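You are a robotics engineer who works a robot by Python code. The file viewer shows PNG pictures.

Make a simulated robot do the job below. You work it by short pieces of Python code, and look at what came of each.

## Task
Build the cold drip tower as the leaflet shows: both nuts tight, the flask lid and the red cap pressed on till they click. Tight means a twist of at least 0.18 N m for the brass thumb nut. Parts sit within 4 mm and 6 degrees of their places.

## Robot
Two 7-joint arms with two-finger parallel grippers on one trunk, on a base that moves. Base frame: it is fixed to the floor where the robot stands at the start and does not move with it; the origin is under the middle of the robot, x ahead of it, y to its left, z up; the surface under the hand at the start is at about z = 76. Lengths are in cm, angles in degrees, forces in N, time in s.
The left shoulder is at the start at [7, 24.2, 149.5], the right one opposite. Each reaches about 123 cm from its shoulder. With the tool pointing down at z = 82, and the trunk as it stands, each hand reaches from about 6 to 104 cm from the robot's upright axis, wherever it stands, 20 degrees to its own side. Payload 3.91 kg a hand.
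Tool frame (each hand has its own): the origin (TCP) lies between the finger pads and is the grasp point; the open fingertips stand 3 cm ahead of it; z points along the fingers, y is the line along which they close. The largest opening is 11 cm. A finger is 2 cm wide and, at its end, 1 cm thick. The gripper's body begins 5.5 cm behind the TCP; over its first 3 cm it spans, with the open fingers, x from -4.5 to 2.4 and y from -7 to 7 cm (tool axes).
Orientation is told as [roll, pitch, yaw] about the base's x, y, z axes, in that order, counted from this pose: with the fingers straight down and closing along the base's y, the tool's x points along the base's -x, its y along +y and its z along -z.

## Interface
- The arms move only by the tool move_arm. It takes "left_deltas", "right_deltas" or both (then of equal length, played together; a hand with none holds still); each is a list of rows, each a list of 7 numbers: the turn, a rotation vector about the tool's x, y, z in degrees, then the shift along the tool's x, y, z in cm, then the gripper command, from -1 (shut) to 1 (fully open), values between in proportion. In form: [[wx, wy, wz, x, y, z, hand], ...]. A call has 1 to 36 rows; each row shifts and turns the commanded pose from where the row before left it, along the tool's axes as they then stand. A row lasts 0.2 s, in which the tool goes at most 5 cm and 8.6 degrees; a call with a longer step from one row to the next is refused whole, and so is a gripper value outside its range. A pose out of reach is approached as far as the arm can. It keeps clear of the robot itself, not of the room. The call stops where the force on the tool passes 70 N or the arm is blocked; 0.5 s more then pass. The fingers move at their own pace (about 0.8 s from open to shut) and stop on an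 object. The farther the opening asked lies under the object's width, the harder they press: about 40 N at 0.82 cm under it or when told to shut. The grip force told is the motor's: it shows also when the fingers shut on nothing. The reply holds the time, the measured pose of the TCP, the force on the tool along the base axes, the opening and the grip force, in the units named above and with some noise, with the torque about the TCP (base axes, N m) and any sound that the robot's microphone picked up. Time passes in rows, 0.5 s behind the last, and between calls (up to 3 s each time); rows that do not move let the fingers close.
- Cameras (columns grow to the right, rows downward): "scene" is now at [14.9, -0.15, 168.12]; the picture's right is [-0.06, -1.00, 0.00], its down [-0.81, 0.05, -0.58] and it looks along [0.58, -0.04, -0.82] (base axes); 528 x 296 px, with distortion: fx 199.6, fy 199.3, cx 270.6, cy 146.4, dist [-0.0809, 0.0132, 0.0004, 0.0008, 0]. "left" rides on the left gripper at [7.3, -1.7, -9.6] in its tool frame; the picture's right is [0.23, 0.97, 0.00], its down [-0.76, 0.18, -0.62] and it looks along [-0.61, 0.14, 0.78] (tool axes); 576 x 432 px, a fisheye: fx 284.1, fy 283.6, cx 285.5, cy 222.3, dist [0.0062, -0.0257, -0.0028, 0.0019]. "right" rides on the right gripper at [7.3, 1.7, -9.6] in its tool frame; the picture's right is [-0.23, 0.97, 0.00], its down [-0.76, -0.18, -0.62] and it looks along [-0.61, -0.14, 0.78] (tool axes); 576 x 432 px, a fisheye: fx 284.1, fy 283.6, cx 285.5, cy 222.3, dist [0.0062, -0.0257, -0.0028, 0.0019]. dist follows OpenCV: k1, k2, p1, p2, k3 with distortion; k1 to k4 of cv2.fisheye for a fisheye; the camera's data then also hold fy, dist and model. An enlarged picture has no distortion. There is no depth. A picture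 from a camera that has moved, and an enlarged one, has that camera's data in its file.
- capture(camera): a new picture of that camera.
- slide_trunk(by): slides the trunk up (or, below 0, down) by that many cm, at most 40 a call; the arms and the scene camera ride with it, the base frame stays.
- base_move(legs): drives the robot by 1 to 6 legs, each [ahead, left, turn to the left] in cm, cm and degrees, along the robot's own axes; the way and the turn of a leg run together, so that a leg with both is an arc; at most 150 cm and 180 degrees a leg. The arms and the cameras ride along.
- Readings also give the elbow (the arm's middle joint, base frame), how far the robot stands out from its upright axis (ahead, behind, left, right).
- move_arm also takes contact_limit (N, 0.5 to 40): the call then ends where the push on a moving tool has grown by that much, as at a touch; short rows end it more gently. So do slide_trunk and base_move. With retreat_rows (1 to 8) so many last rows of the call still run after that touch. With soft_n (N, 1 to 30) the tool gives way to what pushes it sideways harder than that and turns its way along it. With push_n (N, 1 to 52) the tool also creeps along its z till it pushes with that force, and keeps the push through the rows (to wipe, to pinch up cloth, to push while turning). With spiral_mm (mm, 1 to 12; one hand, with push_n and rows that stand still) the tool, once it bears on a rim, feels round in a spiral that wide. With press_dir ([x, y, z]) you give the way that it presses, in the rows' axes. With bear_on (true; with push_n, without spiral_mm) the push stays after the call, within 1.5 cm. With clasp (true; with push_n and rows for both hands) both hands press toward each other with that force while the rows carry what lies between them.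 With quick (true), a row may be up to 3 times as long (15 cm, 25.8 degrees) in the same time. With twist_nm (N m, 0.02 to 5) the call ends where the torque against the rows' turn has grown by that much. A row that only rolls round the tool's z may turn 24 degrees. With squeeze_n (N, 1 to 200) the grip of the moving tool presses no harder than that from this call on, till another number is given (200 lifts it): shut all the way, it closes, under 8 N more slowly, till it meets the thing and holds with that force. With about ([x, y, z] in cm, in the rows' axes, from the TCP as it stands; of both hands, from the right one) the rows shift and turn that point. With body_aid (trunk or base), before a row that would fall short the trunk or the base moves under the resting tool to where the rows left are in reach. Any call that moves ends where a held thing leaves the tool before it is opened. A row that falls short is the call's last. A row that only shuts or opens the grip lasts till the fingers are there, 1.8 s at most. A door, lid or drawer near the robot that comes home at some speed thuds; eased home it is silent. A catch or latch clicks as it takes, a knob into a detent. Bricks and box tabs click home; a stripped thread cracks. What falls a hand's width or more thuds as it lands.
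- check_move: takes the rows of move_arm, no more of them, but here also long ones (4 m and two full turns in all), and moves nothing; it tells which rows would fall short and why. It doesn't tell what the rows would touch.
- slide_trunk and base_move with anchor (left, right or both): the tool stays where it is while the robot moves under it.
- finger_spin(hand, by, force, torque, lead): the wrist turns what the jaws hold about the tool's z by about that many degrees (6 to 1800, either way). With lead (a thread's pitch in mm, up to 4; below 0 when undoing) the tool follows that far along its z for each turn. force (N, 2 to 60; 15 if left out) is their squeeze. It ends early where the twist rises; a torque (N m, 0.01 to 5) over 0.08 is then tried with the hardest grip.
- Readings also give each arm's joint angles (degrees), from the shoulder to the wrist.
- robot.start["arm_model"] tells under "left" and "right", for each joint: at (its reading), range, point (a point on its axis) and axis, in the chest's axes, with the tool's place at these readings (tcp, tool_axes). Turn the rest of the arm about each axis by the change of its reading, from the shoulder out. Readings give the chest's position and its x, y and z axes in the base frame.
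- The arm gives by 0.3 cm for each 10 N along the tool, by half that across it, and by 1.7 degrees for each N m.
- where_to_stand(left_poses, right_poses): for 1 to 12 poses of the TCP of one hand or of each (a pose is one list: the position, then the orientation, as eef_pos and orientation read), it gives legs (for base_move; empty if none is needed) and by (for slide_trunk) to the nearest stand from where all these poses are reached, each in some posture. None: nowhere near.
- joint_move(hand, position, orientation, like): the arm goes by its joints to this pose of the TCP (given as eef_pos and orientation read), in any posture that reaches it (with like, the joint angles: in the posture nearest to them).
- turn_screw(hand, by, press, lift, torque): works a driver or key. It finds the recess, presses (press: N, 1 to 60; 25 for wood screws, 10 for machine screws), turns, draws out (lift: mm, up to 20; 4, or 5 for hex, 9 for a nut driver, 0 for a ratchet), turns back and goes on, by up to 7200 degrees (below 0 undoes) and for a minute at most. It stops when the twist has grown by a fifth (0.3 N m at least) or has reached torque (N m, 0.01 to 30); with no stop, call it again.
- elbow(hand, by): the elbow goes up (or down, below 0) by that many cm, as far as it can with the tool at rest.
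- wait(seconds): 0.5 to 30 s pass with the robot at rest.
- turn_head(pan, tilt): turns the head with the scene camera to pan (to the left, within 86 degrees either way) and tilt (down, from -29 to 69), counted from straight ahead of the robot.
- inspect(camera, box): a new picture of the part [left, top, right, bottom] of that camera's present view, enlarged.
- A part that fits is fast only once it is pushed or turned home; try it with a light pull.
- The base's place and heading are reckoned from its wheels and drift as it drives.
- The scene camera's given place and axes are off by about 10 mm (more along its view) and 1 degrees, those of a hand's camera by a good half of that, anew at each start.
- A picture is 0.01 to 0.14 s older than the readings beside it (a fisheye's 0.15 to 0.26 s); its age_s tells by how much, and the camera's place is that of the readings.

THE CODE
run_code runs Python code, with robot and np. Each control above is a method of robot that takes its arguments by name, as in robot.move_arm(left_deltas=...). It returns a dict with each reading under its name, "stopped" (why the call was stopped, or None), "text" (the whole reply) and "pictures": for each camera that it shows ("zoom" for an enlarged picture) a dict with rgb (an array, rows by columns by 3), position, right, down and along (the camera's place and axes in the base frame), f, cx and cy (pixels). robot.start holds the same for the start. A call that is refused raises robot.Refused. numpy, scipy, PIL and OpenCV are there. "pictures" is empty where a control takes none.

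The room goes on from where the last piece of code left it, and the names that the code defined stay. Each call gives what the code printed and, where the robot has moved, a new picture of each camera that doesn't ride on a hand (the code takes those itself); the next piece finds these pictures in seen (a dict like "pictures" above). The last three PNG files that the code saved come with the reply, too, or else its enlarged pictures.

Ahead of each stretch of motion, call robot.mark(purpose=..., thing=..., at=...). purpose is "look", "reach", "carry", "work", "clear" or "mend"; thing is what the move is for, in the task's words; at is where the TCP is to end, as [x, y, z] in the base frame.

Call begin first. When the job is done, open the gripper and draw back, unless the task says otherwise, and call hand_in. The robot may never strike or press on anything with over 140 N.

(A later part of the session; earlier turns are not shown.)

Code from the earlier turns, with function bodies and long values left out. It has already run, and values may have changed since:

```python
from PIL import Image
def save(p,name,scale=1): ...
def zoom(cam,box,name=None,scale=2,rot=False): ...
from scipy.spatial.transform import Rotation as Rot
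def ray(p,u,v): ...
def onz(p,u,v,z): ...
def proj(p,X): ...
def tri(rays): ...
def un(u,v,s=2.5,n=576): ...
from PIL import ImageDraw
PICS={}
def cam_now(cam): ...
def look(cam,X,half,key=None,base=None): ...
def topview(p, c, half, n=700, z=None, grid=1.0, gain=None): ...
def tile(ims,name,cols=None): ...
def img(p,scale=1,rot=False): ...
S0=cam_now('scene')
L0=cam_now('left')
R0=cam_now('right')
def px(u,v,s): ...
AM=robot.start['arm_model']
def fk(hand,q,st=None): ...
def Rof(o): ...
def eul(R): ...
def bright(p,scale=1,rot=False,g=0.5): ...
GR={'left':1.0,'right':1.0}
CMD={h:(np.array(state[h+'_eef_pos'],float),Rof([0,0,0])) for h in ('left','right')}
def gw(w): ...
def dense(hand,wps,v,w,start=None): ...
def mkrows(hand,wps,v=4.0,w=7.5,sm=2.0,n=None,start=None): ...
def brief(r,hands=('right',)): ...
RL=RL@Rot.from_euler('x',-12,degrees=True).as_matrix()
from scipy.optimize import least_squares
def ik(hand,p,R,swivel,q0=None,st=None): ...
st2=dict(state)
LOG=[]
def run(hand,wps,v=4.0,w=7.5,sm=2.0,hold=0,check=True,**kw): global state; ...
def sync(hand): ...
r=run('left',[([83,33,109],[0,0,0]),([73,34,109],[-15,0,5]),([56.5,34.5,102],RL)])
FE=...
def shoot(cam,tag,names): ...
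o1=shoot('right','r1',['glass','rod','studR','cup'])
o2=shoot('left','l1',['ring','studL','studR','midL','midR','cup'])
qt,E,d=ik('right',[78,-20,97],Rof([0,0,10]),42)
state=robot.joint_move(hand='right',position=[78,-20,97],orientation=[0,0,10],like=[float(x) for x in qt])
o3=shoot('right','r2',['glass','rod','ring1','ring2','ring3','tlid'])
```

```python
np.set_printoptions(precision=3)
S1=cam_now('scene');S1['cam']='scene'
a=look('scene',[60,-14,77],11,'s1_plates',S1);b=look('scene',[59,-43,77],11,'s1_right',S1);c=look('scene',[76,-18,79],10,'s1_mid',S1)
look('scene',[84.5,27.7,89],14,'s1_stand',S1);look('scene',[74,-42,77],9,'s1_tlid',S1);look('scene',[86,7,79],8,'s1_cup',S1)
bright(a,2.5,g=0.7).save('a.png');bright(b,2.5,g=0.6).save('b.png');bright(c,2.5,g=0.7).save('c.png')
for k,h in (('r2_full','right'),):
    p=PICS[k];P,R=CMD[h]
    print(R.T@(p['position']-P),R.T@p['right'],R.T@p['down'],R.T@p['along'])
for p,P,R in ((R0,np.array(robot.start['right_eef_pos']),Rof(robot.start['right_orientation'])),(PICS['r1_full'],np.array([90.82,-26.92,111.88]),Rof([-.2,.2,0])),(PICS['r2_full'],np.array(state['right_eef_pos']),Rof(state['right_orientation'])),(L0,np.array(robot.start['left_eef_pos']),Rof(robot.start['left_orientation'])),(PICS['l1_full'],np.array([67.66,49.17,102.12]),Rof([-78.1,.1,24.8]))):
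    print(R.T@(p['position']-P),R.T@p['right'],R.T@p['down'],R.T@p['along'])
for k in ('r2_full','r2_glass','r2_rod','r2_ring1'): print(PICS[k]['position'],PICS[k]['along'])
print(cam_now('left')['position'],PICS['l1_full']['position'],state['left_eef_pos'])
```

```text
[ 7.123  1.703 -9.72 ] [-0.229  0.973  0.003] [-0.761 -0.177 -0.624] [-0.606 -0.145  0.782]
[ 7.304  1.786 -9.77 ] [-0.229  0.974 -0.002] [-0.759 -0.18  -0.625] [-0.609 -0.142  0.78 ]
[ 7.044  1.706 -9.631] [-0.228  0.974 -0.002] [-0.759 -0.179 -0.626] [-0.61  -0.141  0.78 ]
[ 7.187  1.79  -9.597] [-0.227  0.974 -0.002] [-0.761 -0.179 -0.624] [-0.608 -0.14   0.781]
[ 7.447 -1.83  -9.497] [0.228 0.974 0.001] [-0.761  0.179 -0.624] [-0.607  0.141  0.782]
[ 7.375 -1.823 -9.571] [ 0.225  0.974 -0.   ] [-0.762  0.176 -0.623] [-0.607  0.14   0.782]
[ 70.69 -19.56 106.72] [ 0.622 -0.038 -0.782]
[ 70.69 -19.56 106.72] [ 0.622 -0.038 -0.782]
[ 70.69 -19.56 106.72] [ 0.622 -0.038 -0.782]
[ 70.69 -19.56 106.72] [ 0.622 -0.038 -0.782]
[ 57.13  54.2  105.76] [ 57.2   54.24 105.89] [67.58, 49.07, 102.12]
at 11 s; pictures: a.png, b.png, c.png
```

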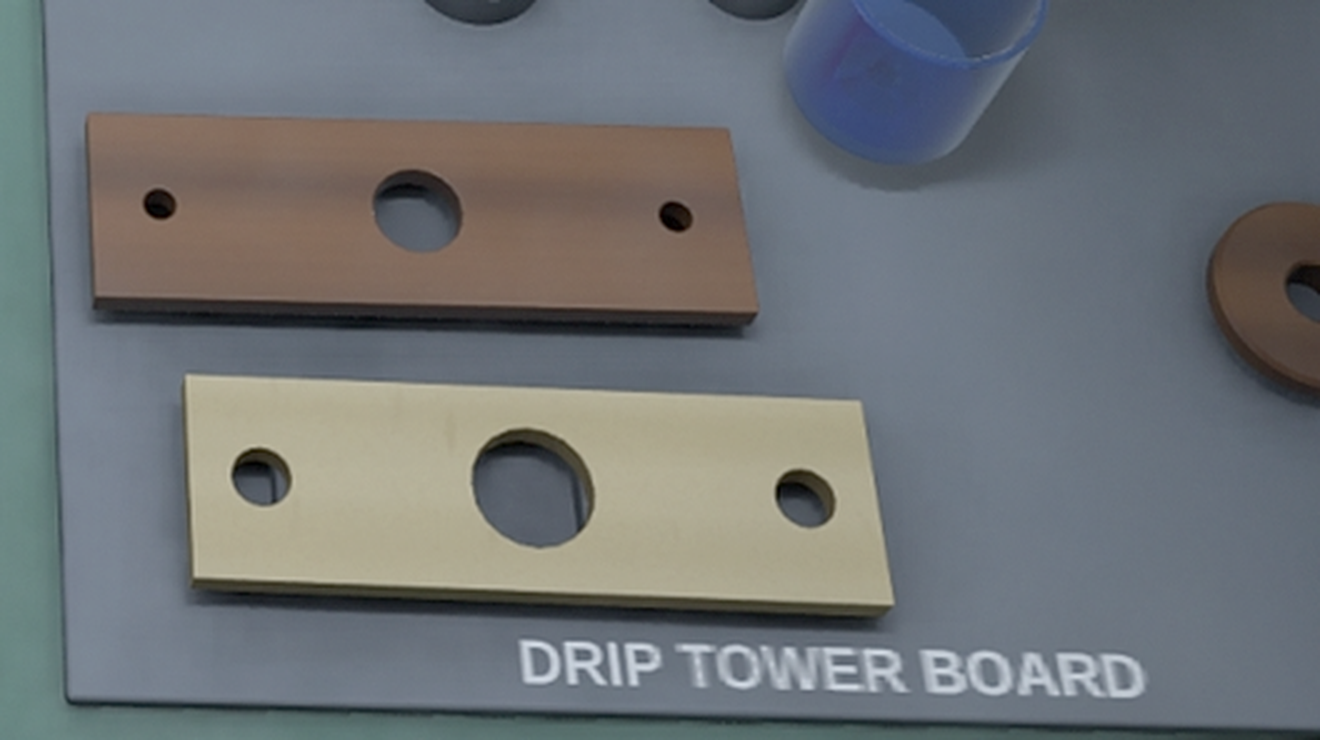

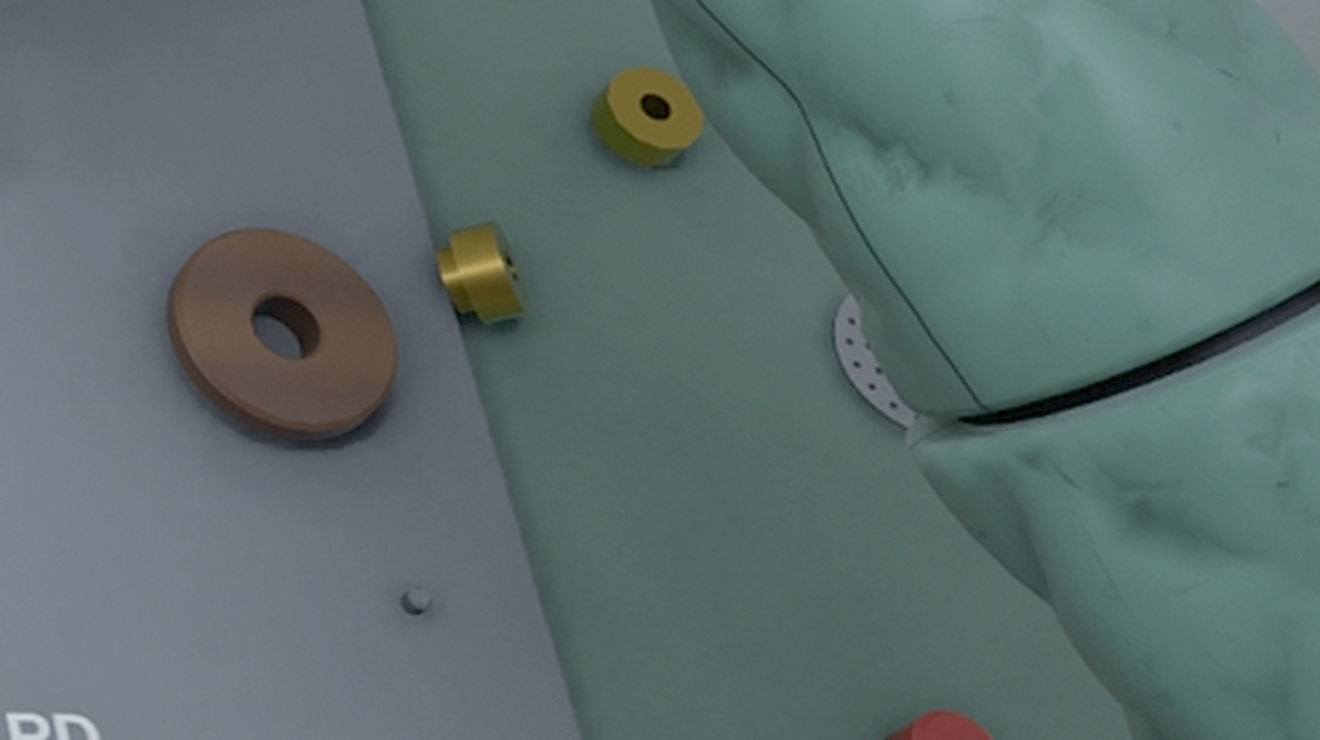

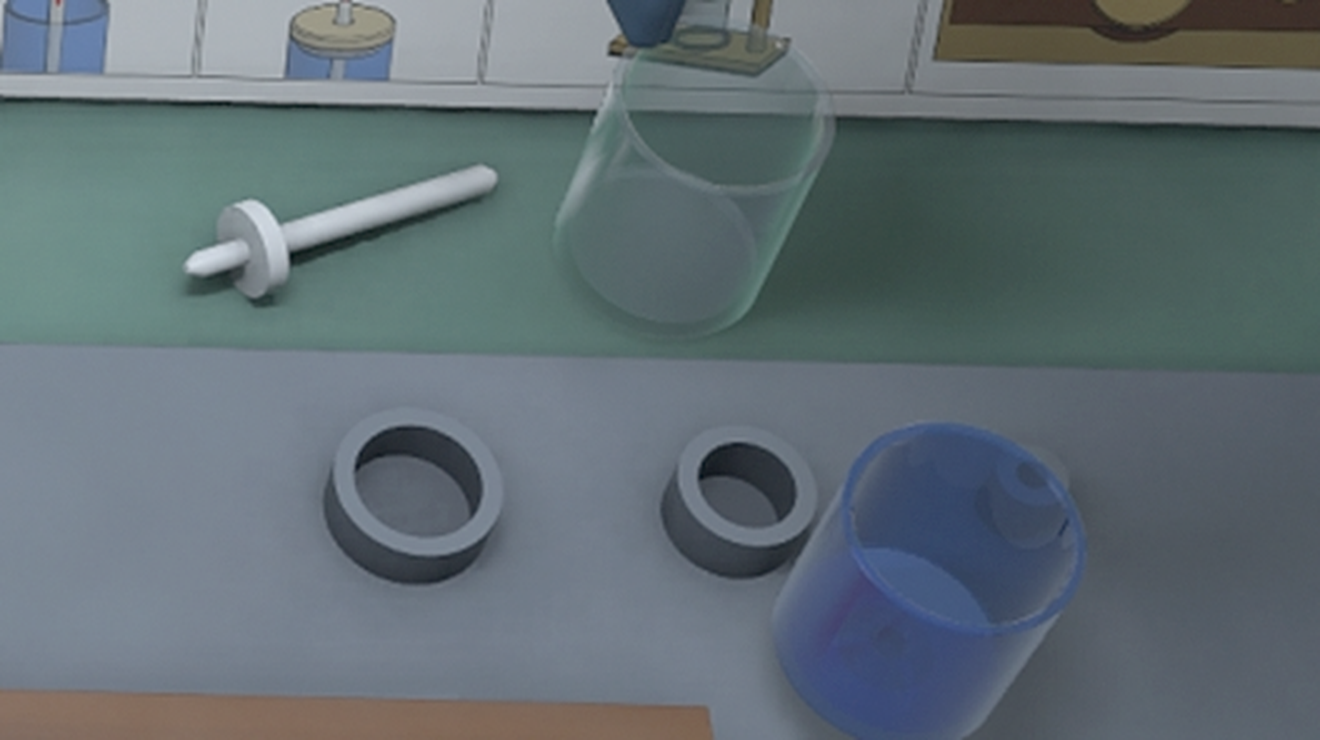

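```python
from scipy.ndimage import map_coordinates, gaussian_filter, gaussian_filter1d
def orth(M):
    U,_,V=np.linalg.svd(M);return U@V
NOM={'right':(np.array([7.28,1.7,-9.62]),orth(np.array([[-.2275,.974,0],[-.7605,-.178,-.6245],[-.608,-.142,.781]]).T)),
     'left':(np.array([7.28,-1.7,-9.62]),orth(np.array([[.2275,.974,0],[-.7605,.178,-.6245],[-.608,.142,.781]]).T)),
     'scene':(np.zeros(3),np.eye(3))}
MNT={c:np.zeros(6) for c in NOM};EP=np.zeros(3)
ST={}
def rv(w): return Rot.from_rotvec(np.radians(w)).as_matrix()
def station(tag,cam,p,reading=None,epoch=1):
    Rc=orth(np.stack([p['right'],p['down'],p['along']],1));R=Rc@NOM[cam][1].T;P=p['position']-R@NOM[cam][0]
    if reading is not None:
        P=(P+np.array(reading[0]))/2;R=orth(R+Rof(reading[1]))
    ST[tag]=dict(cam=cam,P=P,R=R,d=np.zeros(6),epoch=epoch)
def toolpose(s,d=None,ep=None):
    d=s['d'] if d is None else d;ep=EP if ep is None else ep
    P=s['P']+d[:3];R=rv(d[3:])@s['R']
    if s['epoch']==0:
        Z=rv([0,0,ep[2]]);P=Z@P+[ep[0],ep[1],0];R=Z@R
    return P,R
def campose(s,d=None,m=None,ep=None):
    m=MNT[s['cam']] if m is None else m
    P,R=toolpose(s,d,ep);t,M=NOM[s['cam']]
    return P+R@(t+m[:3]),R@rv(m[3:])@M
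def cp(key):
    p=dict(PICS[key]);C,R=campose(ST[key.split('_')[0]])
    p.update(position=C,right=R[:,0],down=R[:,1],along=R[:,2]);return p
def tp(key):  # picture with its pose in the tool frame
    p=dict(PICS[key]);cam=ST[key.split('_')[0]]['cam'];m=MNT[cam];R=rv(m[3:])@NOM[cam][1]
    p.update(position=NOM[cam][0]+m[:3],right=R[:,0],down=R[:,1],along=R[:,2]);return p
s=robot.start
station('r0','right',R0,(s['right_eef_pos'],s['right_orientation']),0);station('l0','left',L0,(s['left_eef_pos'],s['left_orientation']),0);station('s0','scene',S0,None,0)
station('r1','right',PICS['r1_full'],([90.82,-26.92,111.88],[-.2,.2,0]));station('r2','right',PICS['r2_full'],(state['right_eef_pos'],state['right_orientation']))
station('l1','left',PICS['l1_full'],([67.62,49.12,102.12],[-78.1,.1,24.8]));station('s1','scene',S1)
def basis(n):
    n=np.array(n,float);n/=np.linalg.norm(n)
    a=np.array([1.,0,0]) if abs(n[0])<0.9 else np.array([0,1.,0]);a-=n*(a@n);a/=np.linalg.norm(a);return a,np.cross(n,a)
def circ(c,r,n=(0,0,1),N=120,arc=None):
    a,b=basis(n);t=np.radians(np.linspace(0,360,N,endpoint=False) if arc is None else np.linspace(*arc,N))
    return np.array(c,float)+r*(np.cos(t)[:,None]*a+np.sin(t)[:,None]*b)
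def findc(p,c,r,search=0.4,dr=0.08,n=(0,0,1),arc=None,band=3):
    I=gaussian_filter(np.sqrt(p['rgb'].astype(float)),(1,1,0));H,W=I.shape[:2]
    gy,gx=np.gradient(I,axis=(0,1));a,b=basis(n);c=np.array(c,float)
    uv=proj(p,circ(c,r,n,arc=arc));ua=(proj(p,circ(c+.01*a,r,n,arc=arc))-uv)*100;ub=(proj(p,circ(c+.01*b,r,n,arc=arc))-uv)*100;ur=(proj(p,circ(c,r+.01,n,arc=arc))-uv)*100
    tg=np.gradient(uv,axis=0);nr=np.stack([tg[:,1],-tg[:,0]],1);nr/=np.linalg.norm(nr,axis=1)[:,None]
    sc=max(np.linalg.norm(ua,axis=1).mean(),np.linalg.norm(ub,axis=1).mean());st=max(1.5/sc,search/30)
    g=np.arange(-search,search+1e-6,st);A,B=[x.ravel() for x in np.meshgrid(g,g)];best=(-1,)
    for d in np.linspace(-dr,dr,1+2*int(np.ceil(dr/st))):
        Q=np.rint(uv+d*ur+A[:,None,None]*ua+B[:,None,None]*ub).astype(int);ok=(Q[...,0]>=0)&(Q[...,0]<W)&(Q[...,1]>=0)&(Q[...,1]<H)
        X=Q[...,0].clip(0,W-1);Y=Q[...,1].clip(0,H-1)
        v=(np.sqrt(np.linalg.norm(gx[Y,X]*nr[:,0,None]+gy[Y,X]*nr[:,1,None],axis=-1))*ok).mean(1);k=v.argmax()
        if v[k]>best[0]: best=(v[k],A[k],B[k],d)
    c=c+best[1]*a+best[2]*b;r=r+best[3]
    for bd in (band,min(band,2)):
        uv=proj(p,circ(c,r,n,arc=arc));s=np.arange(-bd,bd+.01,.1);Q=uv[:,None,:]+s[None,:,None]*nr[:,None,:]
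        G=np.sqrt(sum((map_coordinates(gx[...,i],[Q[...,1],Q[...,0]],order=3)*nr[:,0,None]+map_coordinates(gy[...,i],[Q[...,1],Q[...,0]],order=3)*nr[:,1,None])**2 for i in range(3)))
        k=G.argmax(1);ok=(k>0)&(k<len(s)-1)&(G.max(1)>0.04);off=s[k]
        J=np.stack([(ua*nr).sum(1),(ub*nr).sum(1),(ur*nr).sum(1)],1)
        x=least_squares(lambda x:J[ok]@x-off[ok],np.zeros(3),loss='cauchy',f_scale=0.4).x
        res=J@x-off;ok&=abs(res)<1.0;pts=(uv+off[:,None]*nr)[ok]
        c=c+x[0]*a+x[1]*b;r+=x[2]
    return dict(c=c,r=r,pts=pts,rms=float(res[ok].std()),n=int(ok.sum()))
def draw(p,curves=(),pts=(),scale=1,rot=False,g=0.6):
    im=bright(p,scale,False,g);d=ImageDraw.Draw(im)
    for i,X in enumerate(curves):
        uv=(proj(p,X)+.5)*scale-.5
        for u,v in uv: d.point([(round(u),round(v))],fill=['red','yellow','cyan','magenta'][i%4])
    for P in pts:
        for u,v in (np.array(P)+.5)*scale-.5: d.rectangle([u-.5,v-.5,u+.5,v+.5],fill='red')
    return im.rotate(180) if rot is True else (im.rotate(rot) if rot else im)
def U(u,v): return 575.5-u%576,575.5-v%576
print('ring1',tri([ray(cp('r0_ring1'),*U(331,235)),ray(cp('r2_ring1'),*U(1496,226))]))
print('ring3',tri([ray(cp('r0_ring3'),*U(886,280)),ray(cp('r2_ring3'),*U(877,806))]))
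print('tlid',tri([ray(cp('r0_tlid'),*U(1430,264)),ray(cp('r2_tlid'),*U(1409,825))]))
print('glass',tri([ray(cp('r0_glass'),*U(878,808)),ray(cp('r2_glass'),*U(314,220))]))
print('studL',tri([ray(cp('l0_studL'),*U(849,184)),ray(cp('l1_studL'),*U(276/.7,(570-403)/.7))]))
print('studR',tri([ray(cp('l0_studR'),*U(1449,215)),ray(cp('l1_studR'),*U((656-403)/.7,(602-403)/.7))]))
print('midL',tri([ray(cp('l0_midL'),*U(288,815)),ray(cp('l1_midL'),*U((1013-806)/.7,(558-403)/.7))]))
print('ring',tri([ray(cp('l0_ring'),*U(269,240)),ray(cp('l1_ring'),*U((1449-1209)/.7,165/.7))]))
for k,pts,y in (('r0_fp',[(329,289),(328,489)],5.51),('r0_fm',[(1303-864,238),(1409-864,431)],-5.51)):
    for u,v in pts:
        o,d=ray(tp(k),*px(u,v,1.5));print(k,o+d*(y-o[1])/d[1])
```

```text
ring1 (array([ 73.326, -11.667,  78.88 ]), [0.014929945822513398, 0.014929945822527152])
ring3 (array([ 72.585, -27.567,  79.103]), [0.005229887651743801, 0.005229887651748934])
tlid (array([ 77.951, -44.496,  78.147]), [0.020482165623747547, 0.020482165623730755])
glass (array([ 81.22 , -20.306,  83.972]), [0.018737674670226055, 0.018737674670219504])
studL (array([ 83.842,  35.442, 101.475]), [0.18254836631523338, 0.1825483663152237])
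studR (array([ 86.233,  20.317, 101.42 ]), [0.13447485313359714, 0.13447485313358903])
midL (array([83.731, 35.498, 88.691]), [0.2308990425918972, 0.23089904259191996])
ring (array([84.956, 27.971, 78.405]), [0.23163038306558711, 0.23163038306561082])
r0_fp [0.972 5.51  3.102]
r0_fp [-1.007  5.51   3.075]
r0_fm [ 1.296 -5.51   2.477]
r0_fm [-0.6   -5.51   2.436]
at 11 s; pictures: none, as the robot has not moved
```

```python
FT={};OBS=[]
def addobs(key,name,c=None,r=None,search=0.4,dr=0.08,arc=None,add=True,band=3):
    p=cp(key);c=FT[name][:3] if c is None else c;r=FT[name][3] if r is None else r
    f=findc(p,c,r,search,dr,arc=arc,band=band)
    if add:
        FT.setdefault(name,np.r_[f['c'],f['r']])
        OBS[:]=[o for o in OBS if (o[0],o[1])!=(key,name)];OBS.append((key,name,f['pts'][::max(1,len(f['pts'])//16)]))
    print(key,name,f['c'],round(f['r'],3),'rms %.2f'%f['rms'],f['n'])
    lo=f['pts'].min(0)-25;hi=f['pts'].max(0)+25;m=(lo+hi)/2;h=(hi-lo).max()/2;sc=400/(2*h)
    im=bright(p,g=.6).transform((400,400),Image.EXTENT,(m[0]-h,m[1]-h,m[0]+h,m[1]+h),Image.BICUBIC);d=ImageDraw.Draw(im)
    for u,v in (f['pts']+.5-m+h)*sc: d.rectangle([u-1,v-1,u,v],fill='red')
    d.text((3,3),key+' '+name,fill='yellow');im.fit=f
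    return im
ims=[]
for t in ('r0','r2'):
    ims+=[addobs(t+'_ring1','ring1',[73.33,-11.67,78.9],1.6,dr=.15),addobs(t+'_ring3','ring3',[72.58,-27.57,79.1],.42,search=.2),addobs(t+'_tlid','tlid',[77.95,-44.5,78.15],2.5,search=.15,dr=.15),addobs(t+'_glass','glass',[81.22,-20.3,84],2.7,dr=.2)]
ims+=[addobs('l0_studL','studL',[83.8,35.4,101.45],.3,search=.35,dr=.04),addobs('l0_studR','studR',[86.23,20.3,101.45],.3,search=.3,dr=.04)]
for t in ('l0','l1'):
    ims+=[addobs(t+'_ring','ring',[84.95,27.97,78.4],3.05,dr=.1),addobs(t+'_midL','midL',[83.73,35.5,88.7],1.1),addobs(t+'_midR','midR',[86.2,20.35,88.7],1.1)]
tile(ims,'a.png',4)
```

```text
r0_ring1 ring1 [ 73.361 -11.711  78.9  ] 1.658 rms 0.07 120
r0_ring3 ring3 [ 72.579 -27.562  79.1  ] 0.408 rms 0.08 120
r0_tlid tlid [ 78.09  -44.616  78.15 ] 2.673 rms 0.46 32
r0_glass glass [ 81.278 -20.373  84.   ] 2.867 rms 0.45 67
r2_ring1 ring1 [ 73.413 -11.671  78.9  ] 1.661 rms 0.08 120
r2_ring3 ring3 [ 72.583 -27.554  79.1  ] 0.41 rms 0.05 120
r2_tlid tlid [ 77.928 -44.468  78.15 ] 2.723 rms 0.29 119
r2_glass glass [ 81.285 -20.311  84.   ] 2.563 rms 0.29 80
l0_studL studL [ 83.723  35.29  101.45 ] 0.309 rms 0.32 102
l0_studR studR [ 86.154  20.221 101.45 ] 0.303 rms 0.15 113
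l0_ring ring [84.785 27.916 78.4  ] 3.017 rms 0.40 99
l0_midL midL [83.627 35.363 88.7  ] 1.125 rms 0.22 87
l0_midR midR [86.092 20.283 88.7  ] 1.119 rms 0.21 90
l1_ring ring [84.917 28.309 78.4  ] 2.992 rms 0.43 66
l1_midL midL [84.063 35.522 88.7  ] 1.126 rms 0.18 91
l1_midR midR [86.219 20.543 88.7  ] 1.118 rms 0.22 97
at 11 s; pictures: a.png
```

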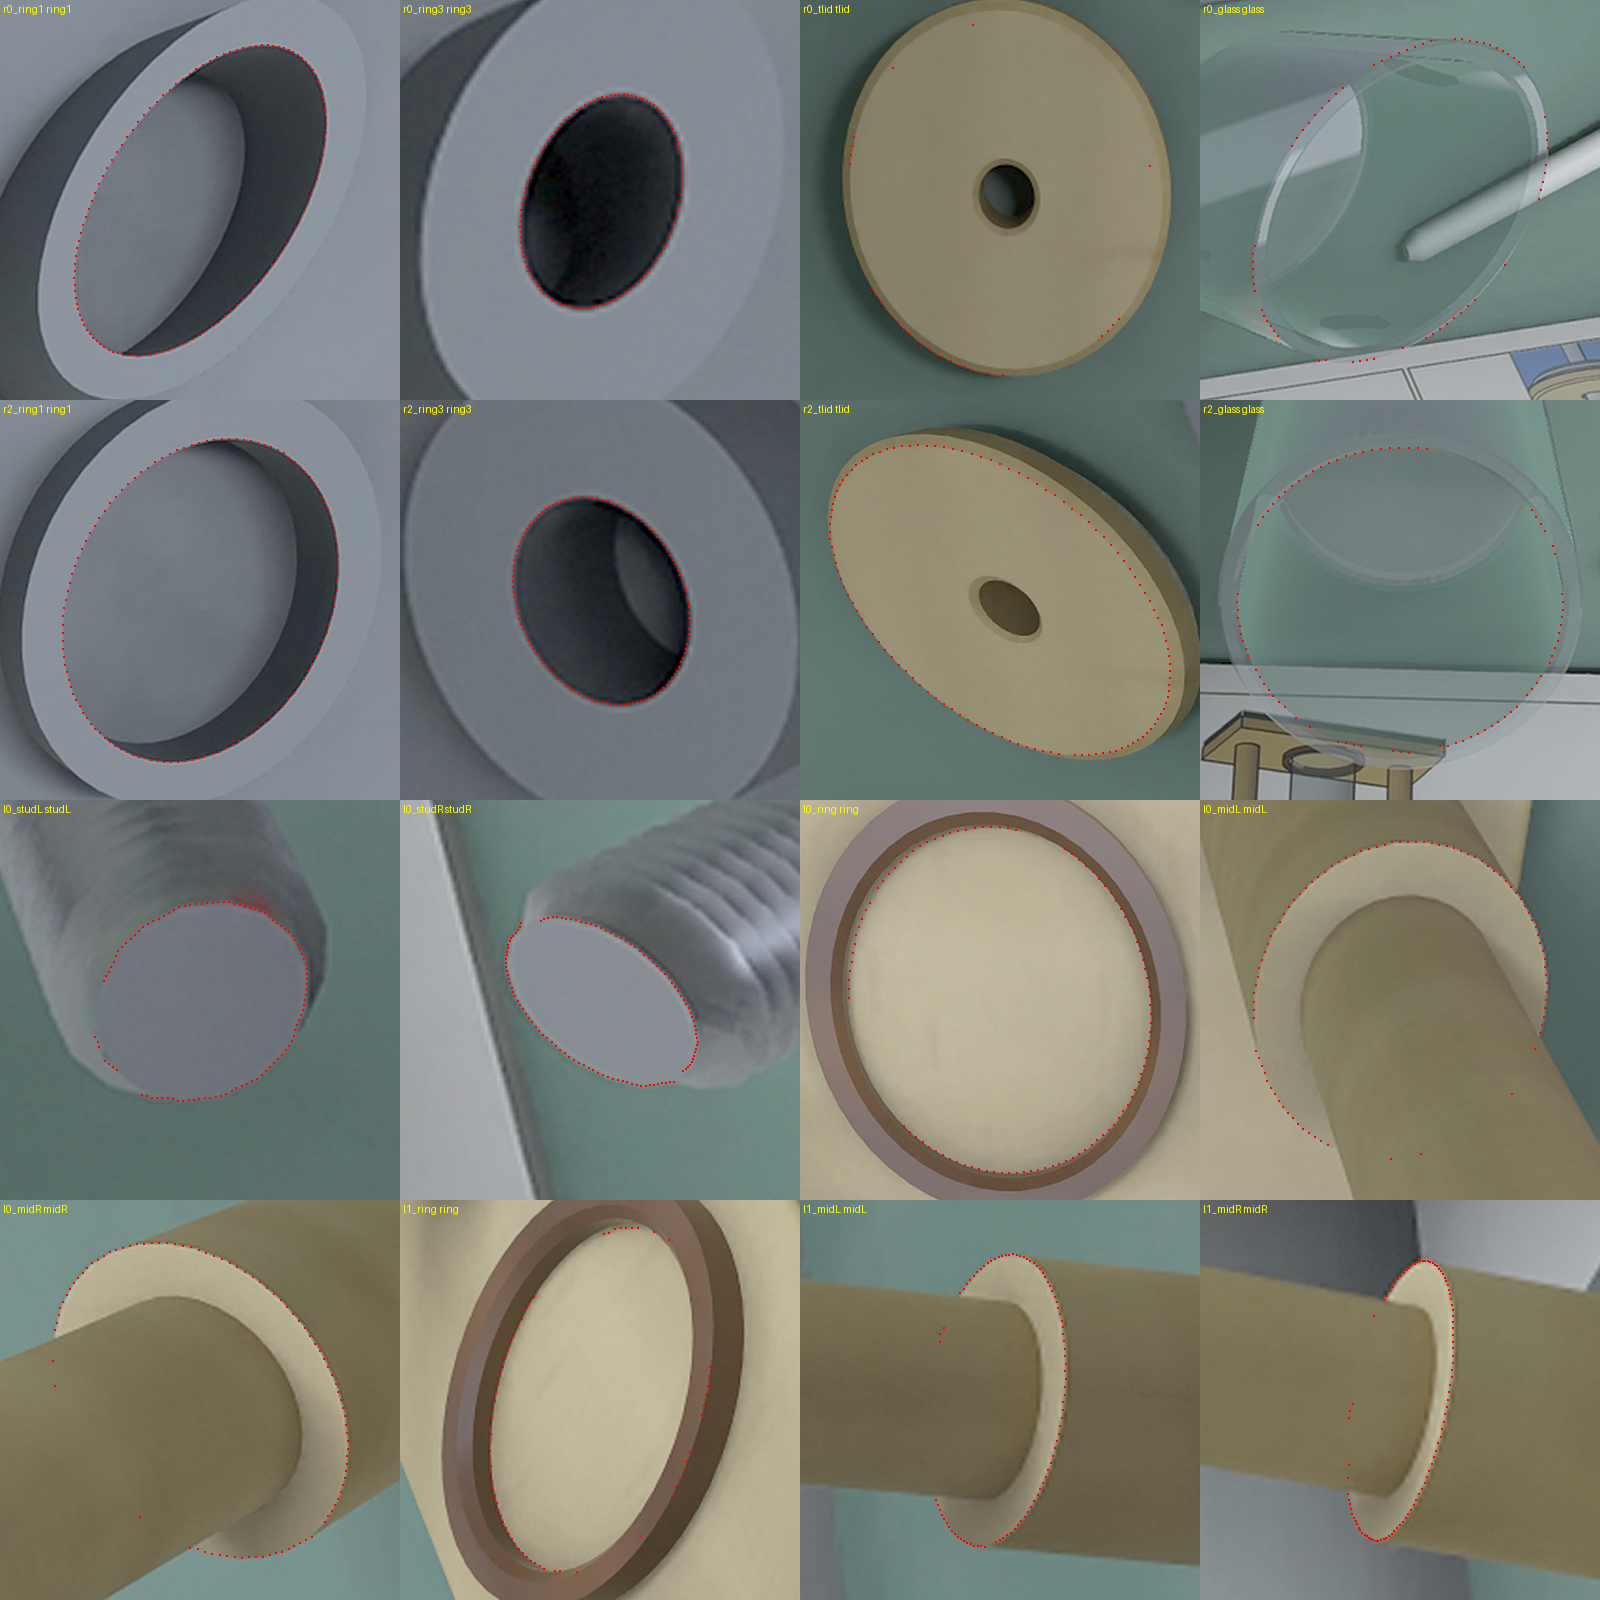

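```python
import time
for k in ('tlid','glass','ring'): FT.pop(k)
OBS[:]=[o for o in OBS if o[1] not in('tlid','glass','ring')]
ims=[]
for t in ('r0','r2'):
    ims+=[addobs(t+'_tlid','tlid',[77.95,-44.48,78.15],2.72,search=.06,dr=.02),addobs(t+'_ring2','ring2',[72.65,-20,79.0],1.28,dr=.1)]
for t in ('r0','r1','r2'): ims+=[addobs(t+'_glass','glass',[81.28,-20.33,84],2.565,search=.25 if t=='r1' else .08,dr=.02)]
for t in ('l0','l1'): ims+=[addobs(t+'_ring','ring',[84.8,27.92,78.4] if t=='l0' else [85.1,28.15,78.4],3.78,search=.15,dr=.08)]
PT=[]  # (key,name,uv)
PT+=[('l1_studL','studL',U(276/.7,(570-403)/.7)),('l1_studR','studR',U((656-403)/.7,(602-403)/.7))]
FG=[('r0_fp',px(329,289,1.5),1,5.51),('r0_fp',px(328,489,1.5),-1,5.51),('r0_fm',px(1303-864,238,1.5),1,-5.51),('r0_fm',px(1409-864,431,1.5),-1,-5.51)]
for n in ('ring1','ring2'): ims+=[addobs('s1_mid',n,search=2.0,dr=.02)]
d=ims[-1].fit['c']-FT['ring2'][:3]
ims+=[addobs('s1_tlid','tlid',FT['tlid'][:3]+d,search=1.0,dr=.02,add=False)]
for t in ('s0','s1'):
    ims+=[addobs(t+'_stand','ring',search=2,dr=.02)]
tile(ims,'a.png',4)
Pl,Rl=toolpose(ST['l1']);Lb=cam_now('left')
f1=look('left',Pl+Rl@[0,5.5,1.5],3,'l1_fp',Lb);f2=look('left',Pl+Rl@[0,-5.5,1.5],3,'l1_fm',Lb)
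tile([bright(f1,1.5),bright(f2,1.5)],'b.png')
Rb=cam_now('right')
x1=look('right',[86.5,8,80],12,'r2_cup',Rb);x2=look('left',[78,-15,80],12,'l1_far',Lb)
tile([bright(x1,1.5),bright(x2,1.5)],'c.png')
```

```text
r0_tlid tlid [ 77.972 -44.493  78.15 ] 2.719 rms 0.17 119
r0_ring2 ring2 [ 72.686 -20.061  79.   ] 1.266 rms 0.07 120
r2_tlid tlid [ 77.928 -44.468  78.15 ] 2.723 rms 0.28 118
r2_ring2 ring2 [ 72.719 -20.088  79.   ] 1.269 rms 0.10 120
r0_glass glass [ 81.273 -20.411  84.   ] 2.579 rms 0.41 89
r1_glass glass [ 81.357 -20.231  84.   ] 2.604 rms 0.43 79
r2_glass glass [ 81.286 -20.311  84.   ] 2.563 rms 0.27 78
l0_ring ring [84.852 27.831 78.4  ] 3.808 rms 0.25 98
l1_ring ring [84.949 28.221 78.4  ] 3.819 rms 0.42 55
s1_mid ring1 [ 73.087 -11.146  78.9  ] 1.642 rms 0.08 120
s1_mid ring2 [ 72.38  -19.538  79.   ] 1.245 rms 0.07 120
s1_tlid tlid [ 77.181 -43.495  78.15 ] 2.845 rms 0.27 84
s0_stand ring [85.91  28.248 78.4  ] 3.865 rms 0.42 107
s1_stand ring [85.709 28.184 78.4  ] 3.838 rms 0.44 103
at 11 s; pictures: a.png, b.png, c.png
```

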